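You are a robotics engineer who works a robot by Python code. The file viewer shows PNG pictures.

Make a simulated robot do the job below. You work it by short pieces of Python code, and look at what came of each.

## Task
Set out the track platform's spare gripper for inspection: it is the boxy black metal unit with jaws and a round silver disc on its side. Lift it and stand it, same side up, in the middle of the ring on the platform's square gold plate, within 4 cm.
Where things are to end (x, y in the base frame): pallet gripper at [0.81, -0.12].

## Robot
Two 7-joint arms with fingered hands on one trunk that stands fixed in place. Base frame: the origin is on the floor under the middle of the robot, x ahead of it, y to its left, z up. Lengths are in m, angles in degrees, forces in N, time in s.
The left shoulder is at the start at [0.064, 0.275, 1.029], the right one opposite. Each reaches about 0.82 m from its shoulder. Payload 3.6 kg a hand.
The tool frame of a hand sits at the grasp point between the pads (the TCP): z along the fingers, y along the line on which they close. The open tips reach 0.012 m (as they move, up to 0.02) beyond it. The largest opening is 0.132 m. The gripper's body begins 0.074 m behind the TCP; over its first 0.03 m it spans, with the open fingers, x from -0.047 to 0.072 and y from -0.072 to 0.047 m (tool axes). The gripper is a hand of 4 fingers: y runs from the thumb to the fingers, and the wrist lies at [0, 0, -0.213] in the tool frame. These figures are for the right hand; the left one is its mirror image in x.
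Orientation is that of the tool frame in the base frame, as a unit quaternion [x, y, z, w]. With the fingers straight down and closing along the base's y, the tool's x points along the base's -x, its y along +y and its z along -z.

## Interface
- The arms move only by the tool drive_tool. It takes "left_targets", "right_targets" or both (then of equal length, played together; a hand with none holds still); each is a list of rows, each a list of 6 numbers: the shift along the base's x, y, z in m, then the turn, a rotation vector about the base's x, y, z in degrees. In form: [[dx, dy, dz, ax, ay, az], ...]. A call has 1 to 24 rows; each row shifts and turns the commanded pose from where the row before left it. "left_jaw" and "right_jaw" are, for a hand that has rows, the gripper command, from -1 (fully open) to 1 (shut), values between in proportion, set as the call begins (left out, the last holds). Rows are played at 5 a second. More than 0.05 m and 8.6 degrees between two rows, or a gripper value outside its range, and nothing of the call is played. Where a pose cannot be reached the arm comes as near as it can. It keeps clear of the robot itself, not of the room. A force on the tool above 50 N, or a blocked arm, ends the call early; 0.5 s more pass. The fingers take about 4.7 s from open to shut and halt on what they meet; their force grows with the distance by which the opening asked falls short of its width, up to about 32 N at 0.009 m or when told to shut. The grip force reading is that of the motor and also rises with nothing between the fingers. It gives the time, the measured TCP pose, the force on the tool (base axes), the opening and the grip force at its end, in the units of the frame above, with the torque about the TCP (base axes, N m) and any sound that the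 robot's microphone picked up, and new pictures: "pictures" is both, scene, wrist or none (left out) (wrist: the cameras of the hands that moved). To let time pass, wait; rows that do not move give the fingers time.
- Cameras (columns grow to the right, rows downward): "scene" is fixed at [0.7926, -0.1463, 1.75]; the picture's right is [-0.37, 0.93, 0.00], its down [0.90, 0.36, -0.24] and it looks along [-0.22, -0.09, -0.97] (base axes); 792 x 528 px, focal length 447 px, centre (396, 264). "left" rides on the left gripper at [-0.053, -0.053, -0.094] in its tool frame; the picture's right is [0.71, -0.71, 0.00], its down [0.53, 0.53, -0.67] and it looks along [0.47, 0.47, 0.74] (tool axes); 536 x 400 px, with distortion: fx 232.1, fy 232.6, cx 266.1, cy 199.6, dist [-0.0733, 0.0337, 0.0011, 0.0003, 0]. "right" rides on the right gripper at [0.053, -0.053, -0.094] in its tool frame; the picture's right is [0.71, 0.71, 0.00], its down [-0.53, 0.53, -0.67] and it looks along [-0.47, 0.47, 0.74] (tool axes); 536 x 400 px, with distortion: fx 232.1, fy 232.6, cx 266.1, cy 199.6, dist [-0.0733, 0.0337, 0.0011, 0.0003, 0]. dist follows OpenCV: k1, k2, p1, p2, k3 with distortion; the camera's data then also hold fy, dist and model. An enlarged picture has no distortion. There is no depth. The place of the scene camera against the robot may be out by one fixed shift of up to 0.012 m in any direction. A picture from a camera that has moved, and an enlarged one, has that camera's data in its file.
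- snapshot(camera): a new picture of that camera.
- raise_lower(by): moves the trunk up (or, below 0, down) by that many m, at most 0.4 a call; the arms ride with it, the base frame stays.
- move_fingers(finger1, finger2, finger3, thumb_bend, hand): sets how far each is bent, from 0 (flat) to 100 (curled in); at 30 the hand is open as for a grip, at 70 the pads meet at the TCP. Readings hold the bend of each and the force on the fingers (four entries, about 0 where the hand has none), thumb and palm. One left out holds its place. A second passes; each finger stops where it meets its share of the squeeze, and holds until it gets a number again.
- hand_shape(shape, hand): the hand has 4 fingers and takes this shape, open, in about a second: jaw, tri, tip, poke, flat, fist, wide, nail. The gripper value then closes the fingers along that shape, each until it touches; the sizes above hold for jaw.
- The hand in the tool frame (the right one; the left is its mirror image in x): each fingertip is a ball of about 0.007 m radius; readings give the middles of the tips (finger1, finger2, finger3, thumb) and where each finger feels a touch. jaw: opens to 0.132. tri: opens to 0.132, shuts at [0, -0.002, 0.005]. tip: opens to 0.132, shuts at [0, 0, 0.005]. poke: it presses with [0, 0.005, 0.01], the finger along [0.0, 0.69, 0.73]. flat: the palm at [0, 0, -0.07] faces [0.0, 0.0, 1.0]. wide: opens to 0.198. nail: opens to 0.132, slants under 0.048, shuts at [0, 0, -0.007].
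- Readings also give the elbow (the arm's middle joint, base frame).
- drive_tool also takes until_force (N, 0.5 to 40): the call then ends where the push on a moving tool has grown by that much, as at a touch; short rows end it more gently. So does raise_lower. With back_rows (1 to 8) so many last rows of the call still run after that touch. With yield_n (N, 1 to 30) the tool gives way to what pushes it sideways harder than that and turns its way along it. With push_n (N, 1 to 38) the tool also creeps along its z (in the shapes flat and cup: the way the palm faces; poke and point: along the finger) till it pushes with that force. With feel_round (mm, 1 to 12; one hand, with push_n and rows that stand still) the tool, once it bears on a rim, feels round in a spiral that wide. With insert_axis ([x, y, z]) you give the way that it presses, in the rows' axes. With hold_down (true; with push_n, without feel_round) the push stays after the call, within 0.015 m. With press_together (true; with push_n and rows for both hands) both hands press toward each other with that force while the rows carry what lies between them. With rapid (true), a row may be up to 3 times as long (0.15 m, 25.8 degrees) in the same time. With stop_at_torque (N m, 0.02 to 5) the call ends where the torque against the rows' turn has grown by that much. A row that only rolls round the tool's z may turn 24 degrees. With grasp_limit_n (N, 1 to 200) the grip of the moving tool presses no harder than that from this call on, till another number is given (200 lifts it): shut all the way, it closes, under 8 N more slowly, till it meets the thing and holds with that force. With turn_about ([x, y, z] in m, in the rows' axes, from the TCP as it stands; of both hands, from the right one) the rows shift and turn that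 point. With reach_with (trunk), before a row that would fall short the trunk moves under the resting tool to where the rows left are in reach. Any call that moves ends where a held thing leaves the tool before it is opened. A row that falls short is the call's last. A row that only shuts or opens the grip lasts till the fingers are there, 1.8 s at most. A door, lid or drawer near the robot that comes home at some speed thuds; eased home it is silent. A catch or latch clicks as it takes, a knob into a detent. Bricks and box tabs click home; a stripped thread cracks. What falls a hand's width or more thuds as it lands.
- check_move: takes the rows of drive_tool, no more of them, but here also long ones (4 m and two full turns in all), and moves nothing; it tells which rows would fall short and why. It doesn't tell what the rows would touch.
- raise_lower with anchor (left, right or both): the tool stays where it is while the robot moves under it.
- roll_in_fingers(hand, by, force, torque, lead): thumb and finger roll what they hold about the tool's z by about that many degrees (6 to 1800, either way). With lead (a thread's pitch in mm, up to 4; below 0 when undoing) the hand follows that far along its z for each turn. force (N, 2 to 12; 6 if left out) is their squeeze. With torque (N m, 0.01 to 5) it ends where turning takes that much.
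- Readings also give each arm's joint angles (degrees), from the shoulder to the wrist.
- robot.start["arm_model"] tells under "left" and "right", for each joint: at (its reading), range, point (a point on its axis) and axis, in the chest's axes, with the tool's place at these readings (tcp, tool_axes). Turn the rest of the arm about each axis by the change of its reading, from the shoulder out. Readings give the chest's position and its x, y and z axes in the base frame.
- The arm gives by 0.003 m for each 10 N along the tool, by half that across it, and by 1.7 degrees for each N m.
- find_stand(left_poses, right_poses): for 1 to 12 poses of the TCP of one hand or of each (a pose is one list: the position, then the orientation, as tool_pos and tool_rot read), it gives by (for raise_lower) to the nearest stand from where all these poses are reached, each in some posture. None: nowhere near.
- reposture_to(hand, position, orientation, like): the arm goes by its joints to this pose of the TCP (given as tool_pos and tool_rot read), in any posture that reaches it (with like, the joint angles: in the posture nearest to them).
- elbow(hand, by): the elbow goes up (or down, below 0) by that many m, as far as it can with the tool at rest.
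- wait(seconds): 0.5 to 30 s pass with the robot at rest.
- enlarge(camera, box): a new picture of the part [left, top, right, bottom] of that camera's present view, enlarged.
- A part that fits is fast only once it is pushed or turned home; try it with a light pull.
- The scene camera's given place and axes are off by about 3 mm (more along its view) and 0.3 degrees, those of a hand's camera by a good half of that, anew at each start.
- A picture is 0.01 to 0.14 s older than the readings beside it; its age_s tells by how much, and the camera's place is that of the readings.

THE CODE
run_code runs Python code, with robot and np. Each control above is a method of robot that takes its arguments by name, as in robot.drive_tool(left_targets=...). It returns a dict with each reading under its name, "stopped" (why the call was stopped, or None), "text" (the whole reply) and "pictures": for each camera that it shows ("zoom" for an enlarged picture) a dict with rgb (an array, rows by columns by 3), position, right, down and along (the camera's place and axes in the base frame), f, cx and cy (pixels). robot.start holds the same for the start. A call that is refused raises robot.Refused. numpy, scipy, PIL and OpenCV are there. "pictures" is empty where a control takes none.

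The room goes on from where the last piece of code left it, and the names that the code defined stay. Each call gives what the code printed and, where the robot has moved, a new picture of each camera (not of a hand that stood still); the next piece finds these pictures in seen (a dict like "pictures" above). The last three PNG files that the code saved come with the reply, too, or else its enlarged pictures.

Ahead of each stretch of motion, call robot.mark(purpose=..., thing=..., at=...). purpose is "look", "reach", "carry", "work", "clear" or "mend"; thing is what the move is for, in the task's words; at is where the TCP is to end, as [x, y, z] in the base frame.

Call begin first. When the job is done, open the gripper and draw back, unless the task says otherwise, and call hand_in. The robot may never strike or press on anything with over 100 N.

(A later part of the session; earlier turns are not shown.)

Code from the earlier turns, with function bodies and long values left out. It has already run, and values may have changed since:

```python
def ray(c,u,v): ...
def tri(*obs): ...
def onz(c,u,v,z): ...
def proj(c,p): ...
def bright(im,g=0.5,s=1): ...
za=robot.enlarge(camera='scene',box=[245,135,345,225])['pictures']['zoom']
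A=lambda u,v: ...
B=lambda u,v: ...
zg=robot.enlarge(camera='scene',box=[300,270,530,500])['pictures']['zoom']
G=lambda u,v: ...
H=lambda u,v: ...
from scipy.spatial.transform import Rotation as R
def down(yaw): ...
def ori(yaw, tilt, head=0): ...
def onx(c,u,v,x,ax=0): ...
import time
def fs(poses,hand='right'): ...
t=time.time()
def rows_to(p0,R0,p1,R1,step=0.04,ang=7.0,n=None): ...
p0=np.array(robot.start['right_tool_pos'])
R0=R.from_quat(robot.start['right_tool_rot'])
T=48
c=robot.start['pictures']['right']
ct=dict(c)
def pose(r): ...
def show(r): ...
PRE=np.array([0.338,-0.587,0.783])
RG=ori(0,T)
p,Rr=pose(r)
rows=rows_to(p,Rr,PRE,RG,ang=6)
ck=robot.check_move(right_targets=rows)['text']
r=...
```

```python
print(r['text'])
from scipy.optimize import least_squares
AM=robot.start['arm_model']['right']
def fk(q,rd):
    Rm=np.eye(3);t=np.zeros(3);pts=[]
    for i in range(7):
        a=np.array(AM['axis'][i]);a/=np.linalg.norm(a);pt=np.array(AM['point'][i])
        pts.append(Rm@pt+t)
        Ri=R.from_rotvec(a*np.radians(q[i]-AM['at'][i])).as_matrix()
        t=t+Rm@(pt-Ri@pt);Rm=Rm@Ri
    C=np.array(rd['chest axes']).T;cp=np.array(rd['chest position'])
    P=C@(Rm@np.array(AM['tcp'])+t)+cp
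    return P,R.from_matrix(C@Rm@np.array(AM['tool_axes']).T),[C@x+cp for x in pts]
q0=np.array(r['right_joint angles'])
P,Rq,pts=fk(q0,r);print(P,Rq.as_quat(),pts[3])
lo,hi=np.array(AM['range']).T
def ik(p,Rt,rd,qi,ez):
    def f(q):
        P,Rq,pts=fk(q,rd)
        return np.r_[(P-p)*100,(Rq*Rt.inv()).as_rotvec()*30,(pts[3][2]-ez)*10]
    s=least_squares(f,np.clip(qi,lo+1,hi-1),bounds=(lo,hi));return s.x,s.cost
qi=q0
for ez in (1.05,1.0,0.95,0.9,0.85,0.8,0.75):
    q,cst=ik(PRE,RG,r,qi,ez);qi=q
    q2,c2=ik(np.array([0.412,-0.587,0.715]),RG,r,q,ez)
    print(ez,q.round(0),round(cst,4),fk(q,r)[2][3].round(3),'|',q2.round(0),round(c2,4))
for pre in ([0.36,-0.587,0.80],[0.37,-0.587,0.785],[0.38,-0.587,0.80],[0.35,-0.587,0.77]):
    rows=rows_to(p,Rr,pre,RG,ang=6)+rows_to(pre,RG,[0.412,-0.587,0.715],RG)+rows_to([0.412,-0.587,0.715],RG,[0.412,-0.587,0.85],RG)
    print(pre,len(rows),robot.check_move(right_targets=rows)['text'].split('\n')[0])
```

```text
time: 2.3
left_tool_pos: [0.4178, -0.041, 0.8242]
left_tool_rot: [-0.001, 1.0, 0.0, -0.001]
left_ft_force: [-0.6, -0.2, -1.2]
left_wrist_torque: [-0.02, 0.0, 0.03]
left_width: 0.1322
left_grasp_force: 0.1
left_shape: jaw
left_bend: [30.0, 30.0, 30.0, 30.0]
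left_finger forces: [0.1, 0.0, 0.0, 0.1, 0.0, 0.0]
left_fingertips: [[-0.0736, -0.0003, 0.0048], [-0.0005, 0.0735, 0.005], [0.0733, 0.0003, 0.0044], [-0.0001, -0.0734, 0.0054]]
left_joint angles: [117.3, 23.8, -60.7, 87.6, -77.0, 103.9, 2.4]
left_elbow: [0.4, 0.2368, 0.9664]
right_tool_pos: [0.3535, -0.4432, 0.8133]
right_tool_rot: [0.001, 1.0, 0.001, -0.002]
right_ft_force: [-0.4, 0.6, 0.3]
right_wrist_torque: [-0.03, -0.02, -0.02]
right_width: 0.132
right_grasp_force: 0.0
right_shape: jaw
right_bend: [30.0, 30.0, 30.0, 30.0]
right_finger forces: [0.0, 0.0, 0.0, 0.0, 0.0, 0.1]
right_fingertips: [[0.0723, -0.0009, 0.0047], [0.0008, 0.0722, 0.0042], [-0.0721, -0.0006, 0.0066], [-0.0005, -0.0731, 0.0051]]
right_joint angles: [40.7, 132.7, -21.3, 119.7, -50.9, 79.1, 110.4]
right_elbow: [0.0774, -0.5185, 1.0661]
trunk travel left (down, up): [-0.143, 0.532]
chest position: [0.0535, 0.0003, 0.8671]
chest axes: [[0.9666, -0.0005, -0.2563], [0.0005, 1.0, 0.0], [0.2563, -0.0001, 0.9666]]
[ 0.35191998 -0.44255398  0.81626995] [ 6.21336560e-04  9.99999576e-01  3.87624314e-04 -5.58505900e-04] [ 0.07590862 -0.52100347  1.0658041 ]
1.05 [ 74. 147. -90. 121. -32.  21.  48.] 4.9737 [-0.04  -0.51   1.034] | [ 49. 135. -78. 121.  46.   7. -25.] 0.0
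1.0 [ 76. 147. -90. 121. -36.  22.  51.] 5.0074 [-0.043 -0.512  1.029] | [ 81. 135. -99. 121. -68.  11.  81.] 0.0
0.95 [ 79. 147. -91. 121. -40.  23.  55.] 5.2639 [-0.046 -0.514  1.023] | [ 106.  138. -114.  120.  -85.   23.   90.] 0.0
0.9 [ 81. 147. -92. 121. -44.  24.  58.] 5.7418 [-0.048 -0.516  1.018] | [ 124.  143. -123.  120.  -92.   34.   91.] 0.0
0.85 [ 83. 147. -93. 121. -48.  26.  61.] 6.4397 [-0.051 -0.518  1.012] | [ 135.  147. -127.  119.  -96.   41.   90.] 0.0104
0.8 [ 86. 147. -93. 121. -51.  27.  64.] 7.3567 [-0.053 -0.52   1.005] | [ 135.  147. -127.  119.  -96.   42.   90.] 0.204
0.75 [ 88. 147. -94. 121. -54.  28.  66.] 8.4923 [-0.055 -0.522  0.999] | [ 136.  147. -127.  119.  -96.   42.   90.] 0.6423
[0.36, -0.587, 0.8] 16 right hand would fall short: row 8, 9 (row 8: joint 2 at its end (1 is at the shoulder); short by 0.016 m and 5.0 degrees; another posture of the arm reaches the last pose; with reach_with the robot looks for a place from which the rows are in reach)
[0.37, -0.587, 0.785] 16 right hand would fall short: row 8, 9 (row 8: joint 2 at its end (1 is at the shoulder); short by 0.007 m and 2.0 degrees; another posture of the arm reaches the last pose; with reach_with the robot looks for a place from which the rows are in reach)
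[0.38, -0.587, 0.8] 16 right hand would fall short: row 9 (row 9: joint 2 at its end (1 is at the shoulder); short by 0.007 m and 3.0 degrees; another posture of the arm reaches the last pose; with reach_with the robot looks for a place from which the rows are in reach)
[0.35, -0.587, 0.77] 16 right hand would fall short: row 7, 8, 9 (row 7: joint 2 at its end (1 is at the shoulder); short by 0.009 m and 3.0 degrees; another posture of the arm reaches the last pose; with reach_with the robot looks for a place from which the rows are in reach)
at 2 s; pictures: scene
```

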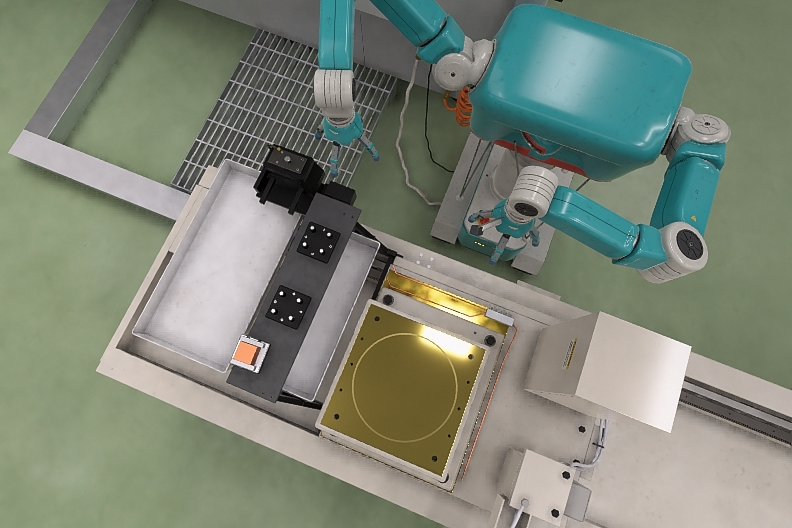

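```python
def ik1(p,Rt,rd,qi,j,val):
    def f(q):
        P,Rq,pts=fk(q,rd)
        return np.r_[(P-p)*100,(Rq*Rt.inv()).as_rotvec()*30,(q[j]-val)*0.05]
    s=least_squares(f,np.clip(qi,lo+1,hi-1),bounds=(lo,hi));return s.x,s.cost
for name,pp,RR in (('now',p,Rr),('pre',PRE,RG),('grasp',np.array([0.412,-0.587,0.715]),RG),('lift',np.array([0.43,-0.587,0.84]),RG)):
    print(name);qi=q0
    for j1 in (40,25,10,0,-10,-25,-40,-55):
        q,cst=ik1(pp,RR,r,qi,0,j1);qi=q
        print('  ',q.round(0),round(cst,3),fk(q,r)[2][3].round(3))
```

```text
now
   [ 40. 132. -21. 119. -51.  79. 111.] 0.0 [ 0.078 -0.522  1.064]
   [ 28. 147. -21. 119. -39.  67.  98.] 0.011 [ 0.081 -0.463  1.119]
   [ 27. 147. -21. 118. -38.  67.  98.] 0.386 [ 0.083 -0.463  1.119]
   [ 27. 147. -20. 118. -38.  67.  98.] 0.936 [ 0.085 -0.463  1.119]
   [ 26. 147. -20. 118. -38.  67.  98.] 1.725 [ 0.086 -0.462  1.119]
   [ 26. 147. -20. 118. -38.  67.  98.] 3.357 [ 0.088 -0.462  1.119]
   [ 25. 147. -19. 117. -38.  67.  98.] 5.527 [ 0.09  -0.462  1.12 ]
   [ 24. 147. -19. 117. -38.  67.  98.] 8.237 [ 0.092 -0.461  1.12 ]
pre
   [ 63. 147. -86. 121.  -7.  19.  25.] 5.978 [-0.021 -0.502  1.058]
   [ 59. 147. -85. 121.   5.  19.  13.] 7.049 [-0.012 -0.498  1.067]
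   [ 54. 147. -84. 121.  17.  19.   3.] 8.512 [-0.003 -0.495  1.075]
   [ 51. 147. -83. 120.  24.  20.  -4.] 9.709 [ 0.004 -0.493  1.08 ]
   [ 49. 147. -82. 120.  30.  21.  -9.] 11.085 [ 0.011 -0.491  1.084]
   [ 45. 147. -81. 120.  38.  23. -17.] 13.491 [ 0.02  -0.489  1.09 ]
   [ 41. 147. -80. 120.  45.  25. -23.] 16.313 [ 0.03  -0.487  1.094]
   [ 37. 147. -79. 119.  50.  27. -27.] 19.558 [ 0.04  -0.485  1.098]
grasp
   [ 40. 136. -72. 120.  65.  10. -42.] 0.0 [ 0.059 -0.523  1.062]
   [ 25. 139. -64. 120.  79.  18. -52.] 0.0 [ 0.087 -0.507  1.08 ]
   [ 10. 144. -56. 119.  87.  27. -54.] 0.0 [ 0.123 -0.487  1.096]
   [  1. 147. -53. 119.  91.  33. -54.] 0.002 [ 0.149 -0.472  1.101]
   [  0. 147. -53. 119.  92.  34. -54.] 0.148 [ 0.151 -0.472  1.1  ]
   [ -1. 147. -53. 119.  92.  35. -55.] 0.799 [ 0.155 -0.472  1.099]
   [ -2. 147. -52. 118.  92.  35. -55.] 1.968 [ 0.158 -0.472  1.098]
   [ -3. 147. -52. 118.  93.  36. -55.] 3.657 [ 0.161 -0.472  1.097]
lift
   [ 45. 147. -60. 114.  -5.  21.  39.] 0.031 [ 0.027 -0.484  1.096]
   [ 43. 147. -60. 113.  -2.  21.  36.] 0.46 [ 0.031 -0.483  1.098]
   [ 42. 147. -59. 113.   1.  21.  34.] 1.394 [ 0.035 -0.482  1.099]
   [ 41. 147. -59. 113.   2.  21.  33.] 2.3 [ 0.038 -0.482  1.1  ]
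   [ 40. 147. -58. 112.   4.  21.  31.] 3.433 [ 0.04  -0.481  1.101]
   [ 39. 147. -58. 112.   6.  22.  29.] 5.559 [ 0.044 -0.48   1.103]
   [ 37. 147. -57. 111.   9.  22.  27.] 8.198 [ 0.048 -0.48   1.104]
   [ 36. 147. -57. 111.  11.  22.  25.] 11.353 [ 0.051 -0.479  1.105]
at 2 s; pictures: none, as the robot has not moved
```

```python
rng=np.random.default_rng(0)
def allik(pp,RR,rd,n=60):
    out=[]
    for i in range(n):
        qi=lo+(hi-lo)*rng.random(7)
        def f(q):
            P,Rq,pts=fk(q,rd);return np.r_[(P-pp)*100,(Rq*RR.inv()).as_rotvec()*30]
        s=least_squares(f,qi,bounds=(lo,hi),max_nfev=60)
        if s.cost<1e-3: out.append(s.x)
    return sorted(out,key=lambda q:(q[1]>100,q[0]))
for name,pp,RR in (('pre',PRE,RG),('grasp',np.array([0.412,-0.587,0.715]),RG),('place',np.array([0.795,-0.12,0.712]),ori(0,T,10))):
    print(name)
    for q in allik(pp,RR,r,40): print('  ',q.round(0),fk(q,r)[2][3].round(3))
```

```text
pre
   [-64.  65.  77. 124. -79.  44.  86.] [-0.106 -0.545  0.909]
   [-63.  65.  77. 124. -79.  45.  86.] [-0.106 -0.545  0.909]
   [-38.  60.  72. 124.  91. -66. -91.] [-0.083 -0.552  0.81 ]
   [-19.  54.  71. 125. -96.  84.  88.] [-0.036 -0.548  0.736]
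   [-16.  53.  71. 125. -97.  87.  88.] [-0.026 -0.547  0.726]
   [-15.  53.  71. 125.  83. -87. -92.] [-0.025 -0.546  0.725]
   [  10.   46.   73.  125. -108.  112.   82.] [ 0.078 -0.523  0.662]
   [  11.   45.   73.  125. -108.  113.   82.] [ 0.083 -0.521  0.661]
   [  13.   45.   73.  125. -109.  115.   81.] [ 0.09  -0.519  0.659]
   [  13.   45.   73.  125.   71. -115.  -99.] [ 0.091 -0.519  0.658]
   [117.  40. 103. 126. 109. 115. -45.] [ 0.377 -0.381  0.976]
   [ 120.   41.  104.  126.  -72. -112.  134.] [ 0.372 -0.38   0.991]
   [ 126.   43.  105.  125.  -75. -106.  132.] [ 0.361 -0.38   1.016]
   [131.  44. 106. 125. 103. 101. -49.] [ 0.348 -0.381  1.039]
   [134.  45. 107. 125. -79. -98. 130.] [ 0.339 -0.382  1.054]
   [136.  45. 107. 125. -79. -96. 129.] [ 0.334 -0.383  1.061]
   [142.  47. 108. 125.  98.  89. -52.] [ 0.313 -0.386  1.085]
grasp
   [-65.  82.  62. 116. -92.  27.  98.] [-0.026 -0.576  0.933]
   [-51.  78.  56. 117.  85. -36. -83.] [-0.034 -0.579  0.89 ]
   [-51.  78.  56. 117. -95.  36.  97.] [-0.034 -0.579  0.889]
   [-44.  75.  53. 117.  83. -41. -84.] [-0.035 -0.579  0.863]
   [-37.  71.  52. 118.  81. -47. -85.] [-0.035 -0.577  0.835]
   [-16.  59.  50. 118.  74. -67. -90.] [-0.011 -0.56   0.743]
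   [-11.  55.  51. 119.  72. -73. -92.] [ 0.003 -0.551  0.717]
   [ -9.  54.  51. 119.  71. -75. -93.] [ 0.008 -0.547  0.709]
   [  26.   32.   64.  120. -131.  112.   66.] [ 0.16  -0.458  0.616]
   [105.  29. 113. 120. 130. 111. -32.] [ 0.403 -0.342  0.894]
   [105.  29. 113. 120. 130. 111. -32.] [ 0.403 -0.342  0.897]
   [114.  34. 118. 120. 123. 102. -39.] [ 0.394 -0.35   0.946]
   [117.  35. 119. 120. 121.  99. -41.] [ 0.39  -0.353  0.961]
   [127.  41. 124. 119. 115.  88. -47.] [ 0.365 -0.371  1.015]
   [128.  42. 124. 119. 115.  87. -47.] [ 0.362 -0.373  1.019]
   [150.  57. 130. 119. 104.  61. -56.] [ 0.275 -0.425  1.097]
   [ 49. 135. -78. 121.  45.   6. -24.] [ 0.045 -0.531  1.049]
   [ 55. 135. -81. 121.  21.   5.  -2.] [ 0.037 -0.535  1.041]
   [ 62. 135. -86. 121. -18.   5.  35.] [ 0.027 -0.539  1.031]
   [ 63. 135. -87. 121. -23.   5.  40.] [ 0.026 -0.54   1.03 ]
   [  68.  135.  -90.  121.  138.   -6. -122.] [ 0.02  -0.543  1.022]
   [ 71. 135. -92. 121. -50.   7.  65.] [ 0.017 -0.544  1.018]
   [ 72. 135. -92. 121. -53.   7.  68.] [ 0.015 -0.545  1.016]
   [ 72. 135. -93. 121. -53.   7.  68.] [ 0.015 -0.545  1.016]
   [ 78. 135. -96. 121. -64.  10.  77.] [ 0.009 -0.548  1.007]
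place
   [ 80.   9.  -3.  55.   8. -68. -79.] [ 0.383 -0.239  0.756]
   [  80.   15.  -15.   55. -163.   67.  108.] [ 0.389 -0.263  0.766]
   [ 82.  -5.  26.  55. -14. -67. -95.] [ 0.369 -0.18   0.756]
   [ 83.  -7.  30.  55. 163.  67.  83.] [ 0.367 -0.172  0.759]
   [ 83.  -7.  30.  55. 163.  67.  83.] [ 0.367 -0.172  0.759]
   [ 83.  -7.  31.  55. 163.  67.  82.] [ 0.367 -0.17   0.76 ]
   [ 84.  23. -36.  55.  32. -62. -61.] [ 0.398 -0.295  0.794]
   [ 97.  33. -72.  56.  56. -50. -45.] [ 0.407 -0.32   0.864]
   [  99.   34.  -75.   56. -122.   48.  136.] [ 0.407 -0.319  0.87 ]
   [ 99.  34. -76.  56.  59. -48. -44.] [ 0.407 -0.319  0.873]
   [101.  34. -80.  56.  61. -46. -43.] [ 0.407 -0.319  0.881]
   [103.  35. -84.  56.  64. -44. -41.] [ 0.407 -0.317  0.889]
   [105.  35. -89.  56.  67. -43. -40.] [ 0.407 -0.315  0.897]
   [ 106.   35.  -91.   56. -112.   41.  141.] [ 0.407 -0.314  0.903]
   [ 111.   34. -103.   56.   76.  -36.  -37.] [ 0.406 -0.304  0.924]
   [ 111.   34. -104.   56. -103.   35.  144.] [ 0.406 -0.303  0.926]
   [113. -18. 108.  56. 119.  46.  53.] [ 0.354 -0.097  0.867]
   [ 123.   27. -135.   55.  -75.   20.  143.] [ 0.398 -0.259  0.97 ]
   [124. -11. 139.  55. 101.  34.  46.] [ 0.36  -0.108  0.92 ]
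   [ 126.   23. -146.   55.  -58.   15.  135.] [ 0.394 -0.238  0.978]
   [ 127.   23. -147.   55.  123.  -15.  -45.] [ 0.394 -0.237  0.979]
at 2 s; pictures: none, as the robot has not moved
```

```python
for pre in ([0.38,-0.587,0.775],[0.388,-0.587,0.778],[0.395,-0.587,0.78]):
    W=[(p,Rr,6),(pre,RG,2),([0.412,-0.587,0.715],RG,2),([0.412,-0.587,0.775],RG,2),([0.47,-0.575,0.85],RG,3),
       ([0.66,-0.30,0.85],ori(0,T,5),2),([0.795,-0.12,0.77],ori(0,T,10),2),([0.795,-0.12,0.71],ori(0,T,10),2),([0.70,-0.136,0.80],ori(0,T,10),0)]
    rows=[]
    for a,b in zip(W[:-1],W[1:]): rows+=rows_to(a[0],a[1],b[0],b[1],n=a[2])
    print(pre,robot.check_move(right_targets=rows)['text'].split('\n')[0])
zc=robot.enlarge(camera='right',box=[0,0,240,180])['pictures']['zoom']
bright(zc['rgb'],0.5,2).save('a.png')
```

```text
[0.38, -0.587, 0.775] every row is in reach
[0.388, -0.587, 0.778] every row is in reach
[0.395, -0.587, 0.78] every row is in reach
at 2 s; pictures: scene, a.png
```

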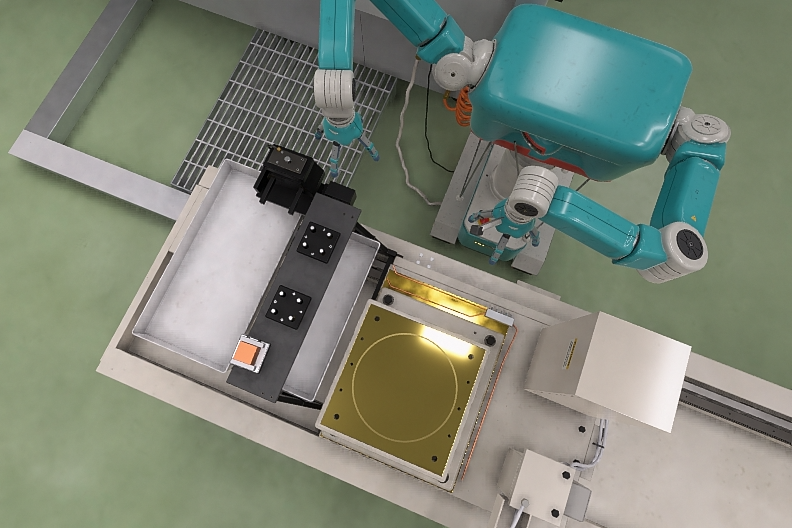

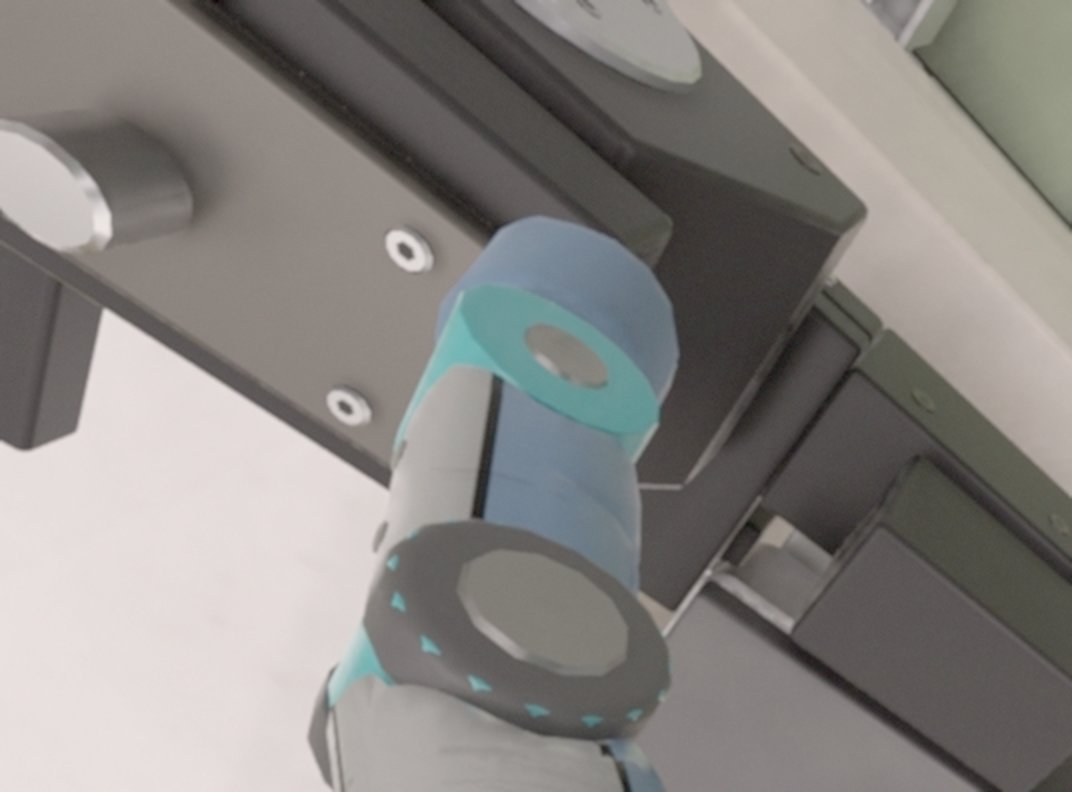

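```python
Cc=lambda u,v:(zc,u/2,v/2)
print(tri(B(628,183),Cc(408,250)),tri(B(557,314),Cc(348,406)),tri(B(930,190),Cc(864,210)))
print(tri(A(660,216),Cc(408,250)),tri(A(617,305),Cc(348,406)))
PRE=np.array([0.380,-0.587,0.777])
robot.mark(purpose='reach',thing='spare gripper',at=list(PRE))
rows=rows_to(p,Rr,PRE,RG,ang=5)
ck=robot.check_move(right_targets=rows)['text'];print(ck)
if 'every row is in reach' in ck:
    r=robot.drive_tool(right_targets=rows); show(r)
    s=robot.snapshot(camera='right')['pictures']['right']
    bright(s['rgb'],0.55,2).save('a.png')
```

```text
(array([ 0.3936, -0.5521,  0.7488]), [0.0001, 0.0001]) (array([ 0.4225, -0.5519,  0.7483]), [0.0002, 0.0002]) (array([ 0.3735, -0.5183,  0.6468]), [0.0005, 0.0005])
(array([ 0.3998, -0.5553,  0.7378]), [0.0008, 0.0008]) (array([ 0.4294, -0.5545,  0.7388]), [0.0007, 0.0007])
every row is in reach
right fingertips at the last pose, as now bent (base frame): [[0.337, -0.587, 0.722], [0.384, -0.514, 0.775], [0.433, -0.586, 0.829], [0.385, -0.659, 0.776]]
stopped None
  time 5.4
  left_tool_pos [0.4167, -0.0415, 0.8242]
  right_tool_pos [0.3806, -0.5854, 0.7779]
  right_tool_rot [-0.002, 0.914, -0.002, 0.406]
  right_ft_force [-0.1, 0.6, 0.3]
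  right_wrist_torque [0.0, 0.01, 0.0]
  right_width 0.132
  right_grasp_force 0.1
  right_shape jaw
  right_bend [30.0, 30.0, 30.0, 30.0]
  right_finger forces [0.0, 0.0, 0.0, 0.0, 0.1, 0.0]
  right_fingertips [[0.0723, -0.0009, 0.0047], [0.0008, 0.0722, 0.0042], [-0.0721, -0.0006, 0.0066], [-0.0005, -0.0731, 0.0051]]
  right_joint angles [83.6, 146.2, -90.6, 123.5, -55.9, 23.3, 70.8]
  right_elbow [-0.0461, -0.5211, 1.0117]
  chest position [0.0536, 0.0003, 0.8666]
at 5 s; pictures: scene, right, a.png
```

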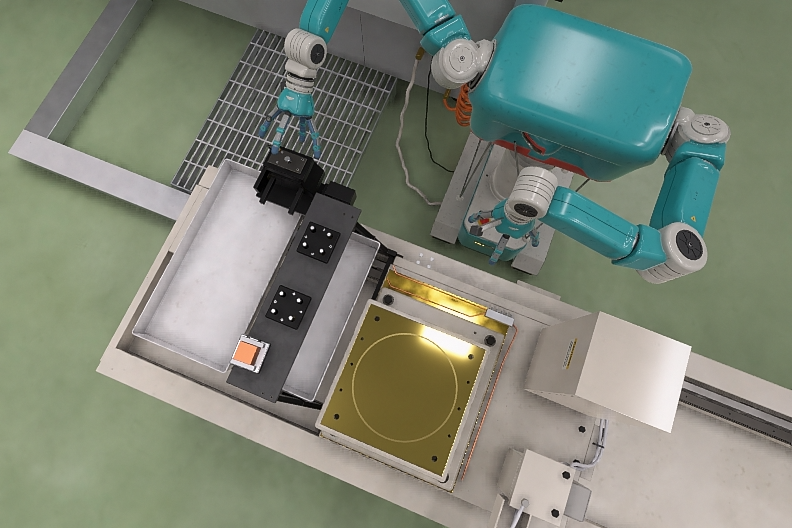

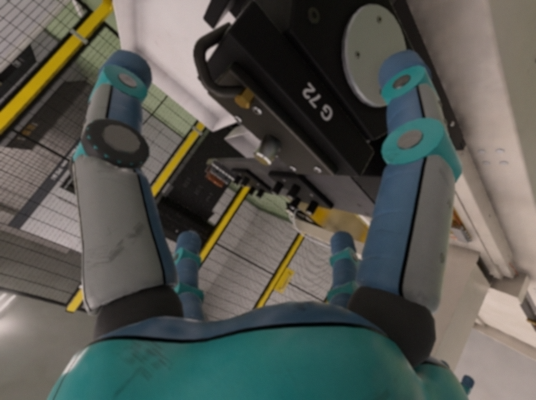

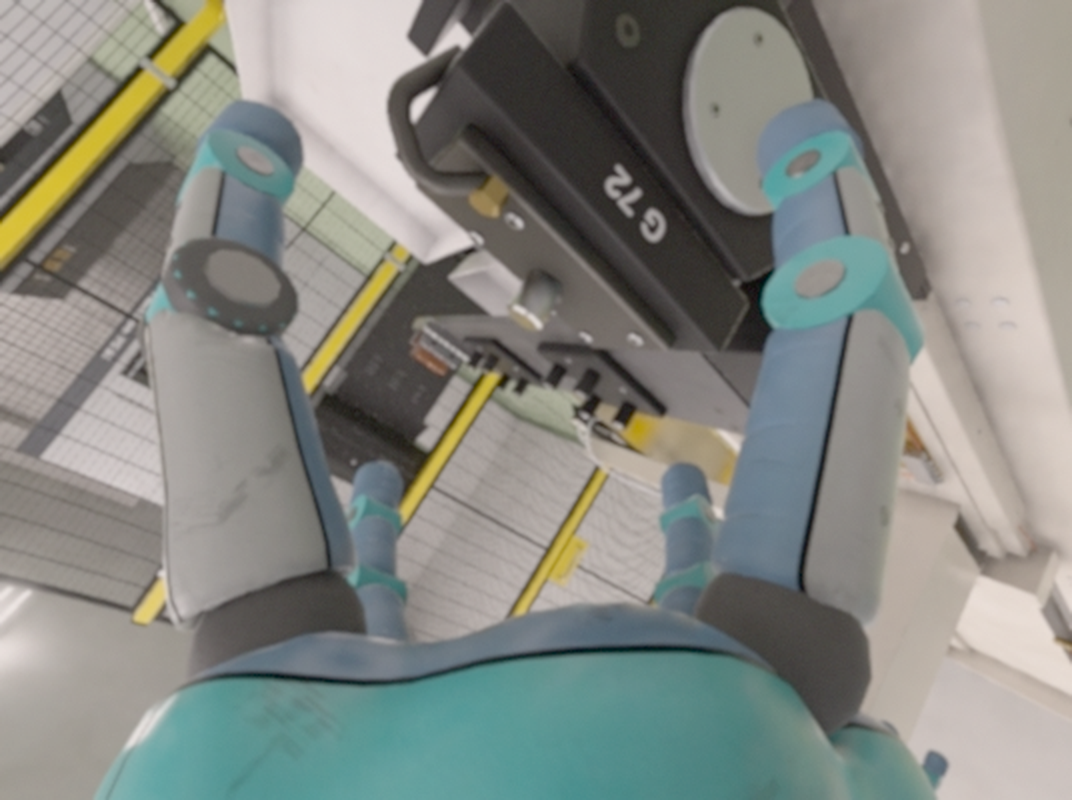

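```python
zd=robot.enlarge(camera='right',box=[170,0,420,187])['pictures']['zoom']
bright(zd['rgb'],0.45,2).save('a.png')
ze=robot.enlarge(camera='scene',box=[240,90,360,210])['pictures']['zoom']
bright(ze['rgb'],0.5,1.5).save('b.png')
S=lambda u,v:(s,u/2,v/2)
print('screw BR',tri(S(635,340),B(628,183),Cc(408,250)),tri(S(635,340),A(660,216)))
print('screw FR',tri(S(587,337),B(557,314),Cc(348,406)),tri(S(587,337),A(617,305)))
print('screw BL',tri(S(514,221),A(482,151)))
print('screw FL',tri(S(476,238),A(438,239)),tri(S(476,238),B(263,58)))
print('pin',tri(S(525,318),A(527,210)),tri(S(525,318),B(395,128)))
p,Rr=pose(r)
for t in r['right_fingertips']: print((p+Rr.apply(t)).round(3),proj(ze,p+Rr.apply(t))*1.5)
```

```text
screw BR (array([ 0.3946, -0.5526,  0.745 ]), [0.0015, 0.0003, 0.0013]) (array([ 0.4   , -0.5505,  0.7421]), [0.0027, 0.0027])
screw FR (array([ 0.4237, -0.5521,  0.7446]), [0.0019, 0.0004, 0.0015]) (array([ 0.4292, -0.5502,  0.7419]), [0.0026, 0.0026])
screw BL (array([ 0.4013, -0.6067,  0.741 ]), [0.0014, 0.0014])
screw FL (array([ 0.4307, -0.6065,  0.7414]), [0.0011, 0.0011]) (array([ 0.4246, -0.6073,  0.7437]), [0.0007, 0.0007])
pin (array([ 0.4184, -0.5803,  0.756 ]), [0.0017, 0.0017]) (array([ 0.412 , -0.5821,  0.7579]), [0.0009, 0.0009])
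[ 0.336 -0.587  0.721] [613.41813275 309.65084142]
[ 0.383 -0.513  0.774] [712.80968069 411.83136105]
[ 0.434 -0.586  0.827] [434.11103354 390.67452255]
[ 0.385 -0.659  0.775] [349.55757864 279.76267849]
at 5 s; pictures: a.png, b.png
```

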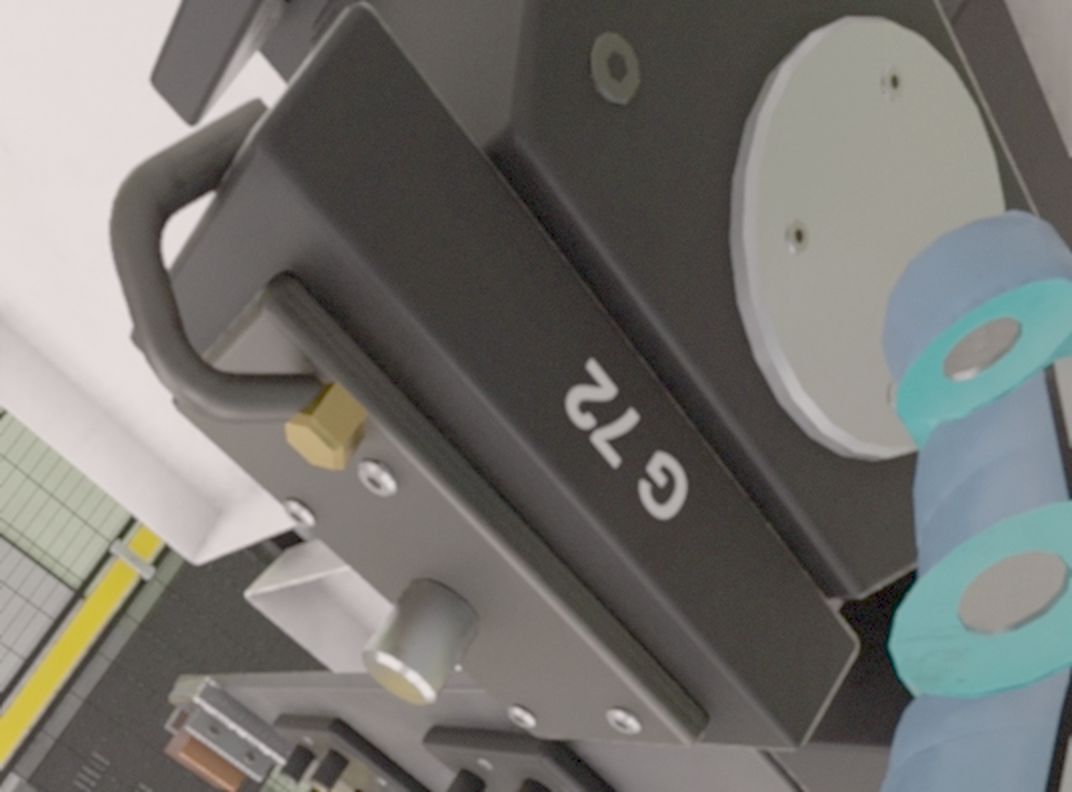

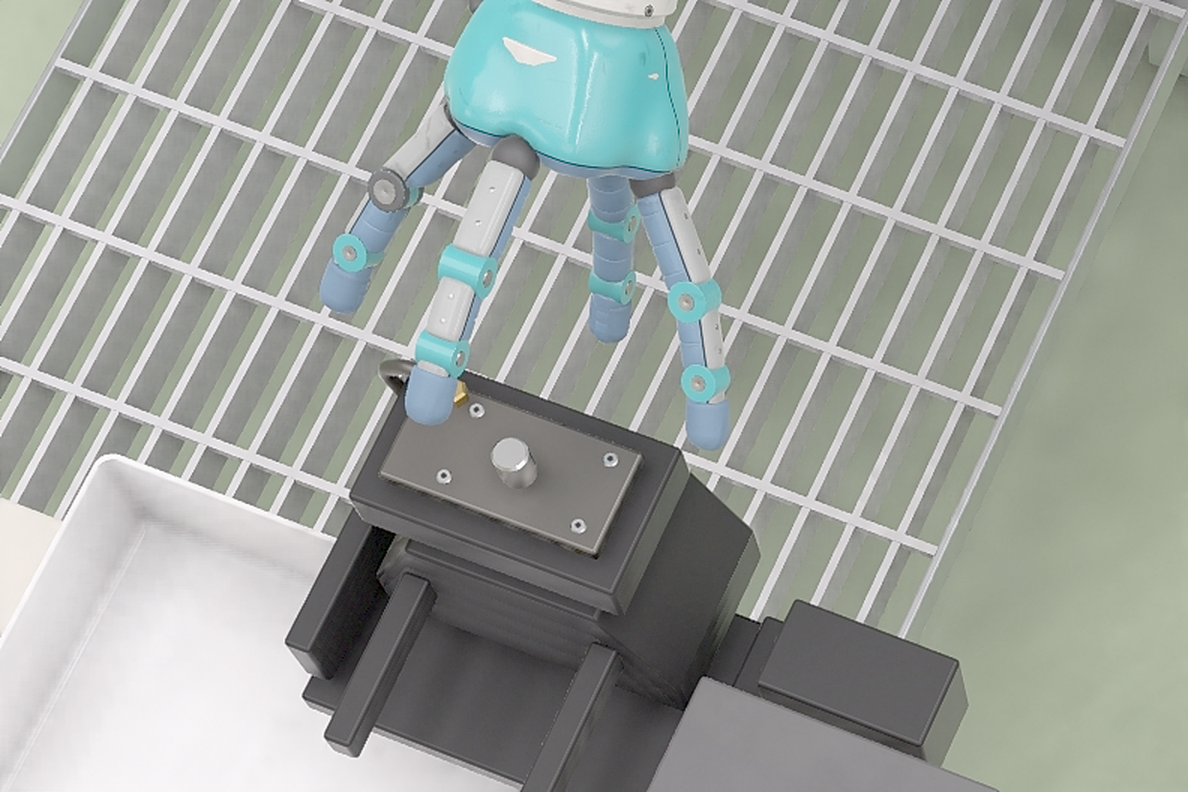

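```python
D=lambda u,v:(zd,u/2,v/2)
def sh(c,d):
    c=dict(c);c['position']=np.array(c['position'])+d;return c
tips=[p+Rr.apply(t) for t in r['right_fingertips']]
obs=[(609,322),(708,428),(429,402),(342,291)]
f=lambda d:np.r_[np.concatenate([proj(sh(ze,d),t)*1.5-o for t,o in zip(tips,obs)]),d*200]
dS=least_squares(f,np.zeros(3)).x;print(dS)
A2=lambda u,v:(sh(za,dS),u/1.5,v/1.5)
print('screws',tri(D(623,719),A2(660,216)),tri(D(377,477),A2(482,151)),tri(D(299,513),A2(438,239)),tri(D(522,716),A2(617,305)))
print('cap top RL',tri(D(266,145),A2(406,77)))
print('cap top RR',tri(D(797,747),A2(752,202)),tri(D(797,747),B(780,183)))
print('cap top FL',tri(D(135,338),A2(313,262)))
print('cap bot RR',tri(D(858,645),B(803,180)),tri(D(858,645),Cc(672,222)))
print('cap bot RL',onx(*D(362,5),0.378))
print('cap FR',onz(*A2(664,393),0.733))
print('fitting',tri(D(315,442),A2(451,124)))
print('hose outer',tri(D(135,205),A2(362,100)),tri(D(150,330),A2(362,100)))
for u in [(258,112),(140,200),(165,350),(220,395)]: print('hose',onx(*D(*u),0.390))
print('body top rear R',tri(D(855,597),Cc(632,150)),'L',onx(*D(515,135),0.371))
print('disc',[onx(*D(*u),0.367) for u in [(745,230),(865,18),(880,453),(995,170)]])
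print('jaw tips',tri(A2(279,585),B(148,355)),tri(A2(568,697),B(512,628)))
print('shelf',tri(A2(249,532),B(135,105)), 'body FR',tri(A2(755,548),B(757,443),Cc(685,487)))
G2=lambda u,v:(sh(zg,dS),u/1.5,v/1.5)
print([tri(G2(*a),H(*b)) for a,b in [((463,167),(325,345)),((786,298),(671,560)),((660,649),(375,716))]],onz(*G2(559,405),0.637))
```

```text
[-0.00673434 -0.00182938 -0.00329923]
screws (array([ 0.3959, -0.5519,  0.7432]), [0.0011, 0.0011]) (array([ 0.3968, -0.6071,  0.7428]), [0.0005, 0.0005]) (array([ 0.4259, -0.6069,  0.743 ]), [0.0004, 0.0004]) (array([ 0.4251, -0.5515,  0.7434]), [0.001, 0.001])
cap top RL (array([ 0.3801, -0.6415,  0.7327]), [0.0007, 0.0007])
cap top RR (array([ 0.3783, -0.5332,  0.7342]), [0.0015, 0.0015]) (array([ 0.3767, -0.5335,  0.735 ]), [0.0006, 0.0006])
cap top FL (array([ 0.442 , -0.641 ,  0.7335]), [0.0001, 0.0001])
cap bot RR (array([ 0.3776, -0.5327,  0.7143]), [0.0011, 0.0011]) (array([ 0.3768, -0.5337,  0.7154]), [0.0013, 0.0013])
cap bot RL [ 0.378  -0.6417  0.7138]
cap FR [ 0.4411 -0.5332  0.733 ]
fitting (array([ 0.3941, -0.617 ,  0.7467]), [0.0004, 0.0004])
hose outer (array([ 0.3944, -0.6475,  0.7405]), [0.0006, 0.0006]) (array([ 0.398 , -0.6406,  0.7499]), [0.0014, 0.0014])
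hose [ 0.39   -0.6439  0.7238]
hose [ 0.39   -0.6477  0.7422]
hose [ 0.39   -0.6368  0.7531]
hose [ 0.39   -0.6293  0.7525]
body top rear R (array([ 0.3728, -0.5431,  0.7138]), [0.0012, 0.0012]) L [ 0.371  -0.6221  0.7142]
disc [array([ 0.367 , -0.5939,  0.6988]), array([ 0.367, -0.596,  0.664]), array([ 0.367 , -0.557 ,  0.6999]), array([ 0.367 , -0.5654,  0.6544])]
jaw tips (array([ 0.5222, -0.6268,  0.6913]), [0.0005, 0.0005]) (array([ 0.5221, -0.5363,  0.6909]), [0.0011, 0.0011])
shelf (array([ 0.4979, -0.6646,  0.642 ]), [0.0001, 0.0001]) body FR (array([ 0.4505, -0.5166,  0.6584]), [0.0009, 0.0015, 0.0016])
[(array([ 0.6777, -0.2417,  0.6365]), [0.0011, 0.0011]), (array([0.6773, 0.0058, 0.6375]), [0.0016, 0.0016]), (array([0.9265, 0.0049, 0.6385]), [0.0013, 0.0013])] [ 0.8062 -0.1171  0.637 ]
at 5 s; pictures: none, as the robot has not moved
```

```python
for t in (25,30,34,38,42):
    out=[]
    for x in (0.775,0.785,0.795,0.805):
        W=[(p,Rr,2),([0.42,-0.587,0.725],ori(0,t,5),2),([0.42,-0.587,0.785],ori(0,t,5),2),([0.47,-0.575,0.85],ori(0,t,5),3),
       ([0.66,-0.30,0.85],ori(0,t,8),3),([x-0.02,-0.12,0.77],ori(0,t,10),2),([x,-0.12,0.735],ori(0,t,10),1),([x,-0.12,0.715],ori(0,t,10),2)]
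        rows=[]
        for a,b in zip(W[:-1],W[1:]): rows+=rows_to(a[0],a[1],b[0],b[1],n=a[2])
        print(t,x,robot.check_move(right_targets=rows)['text'].split('\n')[0][:150])
zf=robot.enlarge(camera='scene',box=[255,135,305,175])['pictures']['zoom']
bright(zf['rgb'],0.5,1.5).save('a.png')
```

```text
25 0.775 right hand would fall short: row 14 (row 14: the arm is stretched; short by 0.004 m and 0.0 degrees; another posture of the arm reaches the last pose;
25 0.785 right hand would fall short: row 13, 14, 15 (row 13: the arm is stretched; short by 0.008 m and 0.0 degrees; the last pose is in reach with the trunk 
25 0.795 right hand would fall short: row 12, 13, 14, 15 (row 12: the arm is stretched; short by 0.008 m and 0.0 degrees; no clear posture reaches the last pos
25 0.805 right hand would fall short: row 12, 13, 14, 15 (row 12: the arm is stretched; short by 0.023 m and 0.0 degrees; no clear posture reaches the last pos
30 0.775 every row is in reach
30 0.785 every row is in reach
30 0.795 right hand would fall short: row 14, 15 (row 14: the arm is stretched; short by 0.009 m and 0.0 degrees; the last pose is in reach with the trunk move
30 0.805 right hand would fall short: row 13, 14, 15 (row 13: the arm is stretched; short by 0.011 m and 0.0 degrees; the last pose is in reach with the trunk 
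34 0.775 every row is in reach
34 0.785 every row is in reach
34 0.795 every row is in reach
34 0.805 every row is in reach
38 0.775 every row is in reach
38 0.785 every row is in reach
38 0.795 every row is in reach
38 0.805 every row is in reach
42 0.775 every row is in reach
42 0.785 every row is in reach
42 0.795 every row is in reach
42 0.805 every row is in reach
at 5 s; pictures: scene, a.png
```

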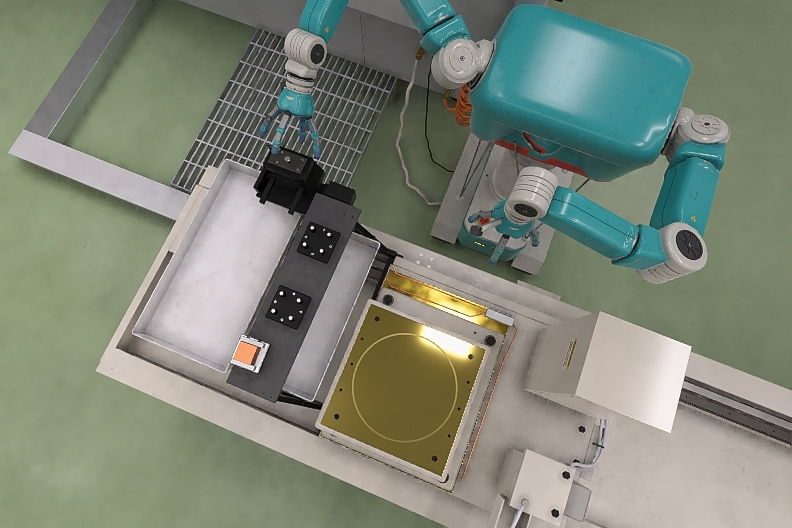

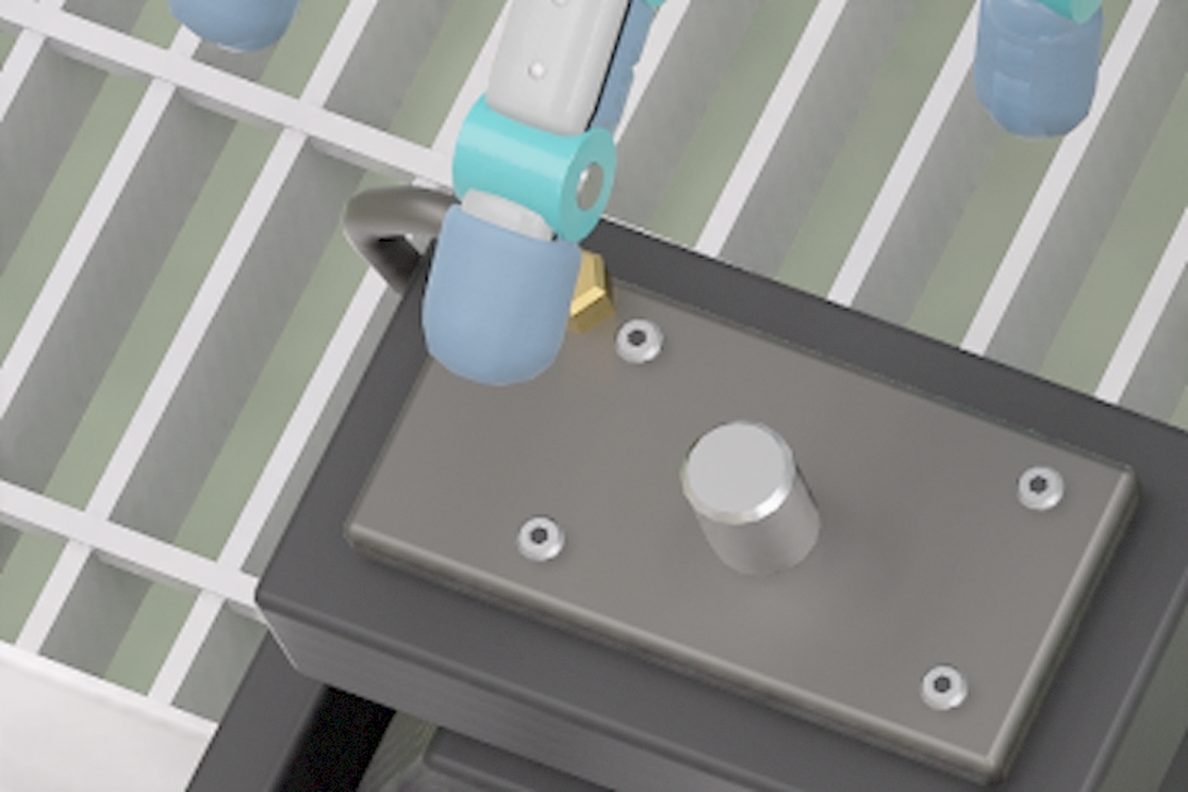

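```python
T=34;RGr=ori(0,T,5);GR=np.array([0.411,-0.5875,0.729])
mid=np.array([0.394,-0.588,0.760])
rows=rows_to(PRE,RG,mid,RGr,n=3)+rows_to(mid,RGr,GR,RGr,n=4)
ck=robot.check_move(right_targets=rows)['text'];print(ck)
robot.mark(purpose='reach',thing='spare gripper',at=list(GR))
if 'every row is in reach' in ck:
    r=robot.drive_tool(right_targets=rows); show(r)
    s=robot.snapshot(camera='right')['pictures']['right']
    bright(s['rgb'],0.55,2).save('a.png')
    ze=robot.enlarge(camera='scene',box=[240,105,360,215])['pictures']['zoom']
    bright(ze['rgb'],0.5,1.5).save('b.png')
    p,Rr=pose(r);print([(p+Rr.apply(t)).round(3) for t in r['right_fingertips']])
```

```text
every row is in reach
right fingertips at the last pose, as now bent (base frame): [[0.355, -0.592, 0.686], [0.408, -0.515, 0.726], [0.474, -0.581, 0.767], [0.421, -0.659, 0.727]]
stopped None
  time 7.2
  left_tool_pos [0.4169, -0.0416, 0.824]
  right_tool_pos [0.4119, -0.5868, 0.7325]
  right_tool_rot [-0.044, 0.955, 0.01, 0.292]
  right_ft_force [-0.9, 0.8, -0.2]
  right_wrist_torque [0.0, -0.01, -0.01]
  right_width 0.132
  right_grasp_force 0.0
  right_shape jaw
  right_bend [30.0, 30.0, 30.0, 30.0]
  right_finger forces [0.1, 0.1, 0.0, 0.0, 0.0, 0.0]
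  right_fingertips [[0.0723, -0.0009, 0.0047], [0.0008, 0.0722, 0.0042], [-0.0721, -0.0006, 0.0066], [-0.0005, -0.0731, 0.0051]]
  right_joint angles [74.4, 133.0, -82.7, 114.3, -59.0, 33.5, 74.4]
  right_elbow [0.0222, -0.5508, 1.0129]
  chest position [0.0537, 0.0002, 0.8666]
[array([ 0.355, -0.593,  0.688]), array([ 0.407, -0.515,  0.728]), array([ 0.475, -0.581,  0.767]), array([ 0.422, -0.659,  0.729])]
at 7 s; pictures: scene, right, a.png, b.png
```

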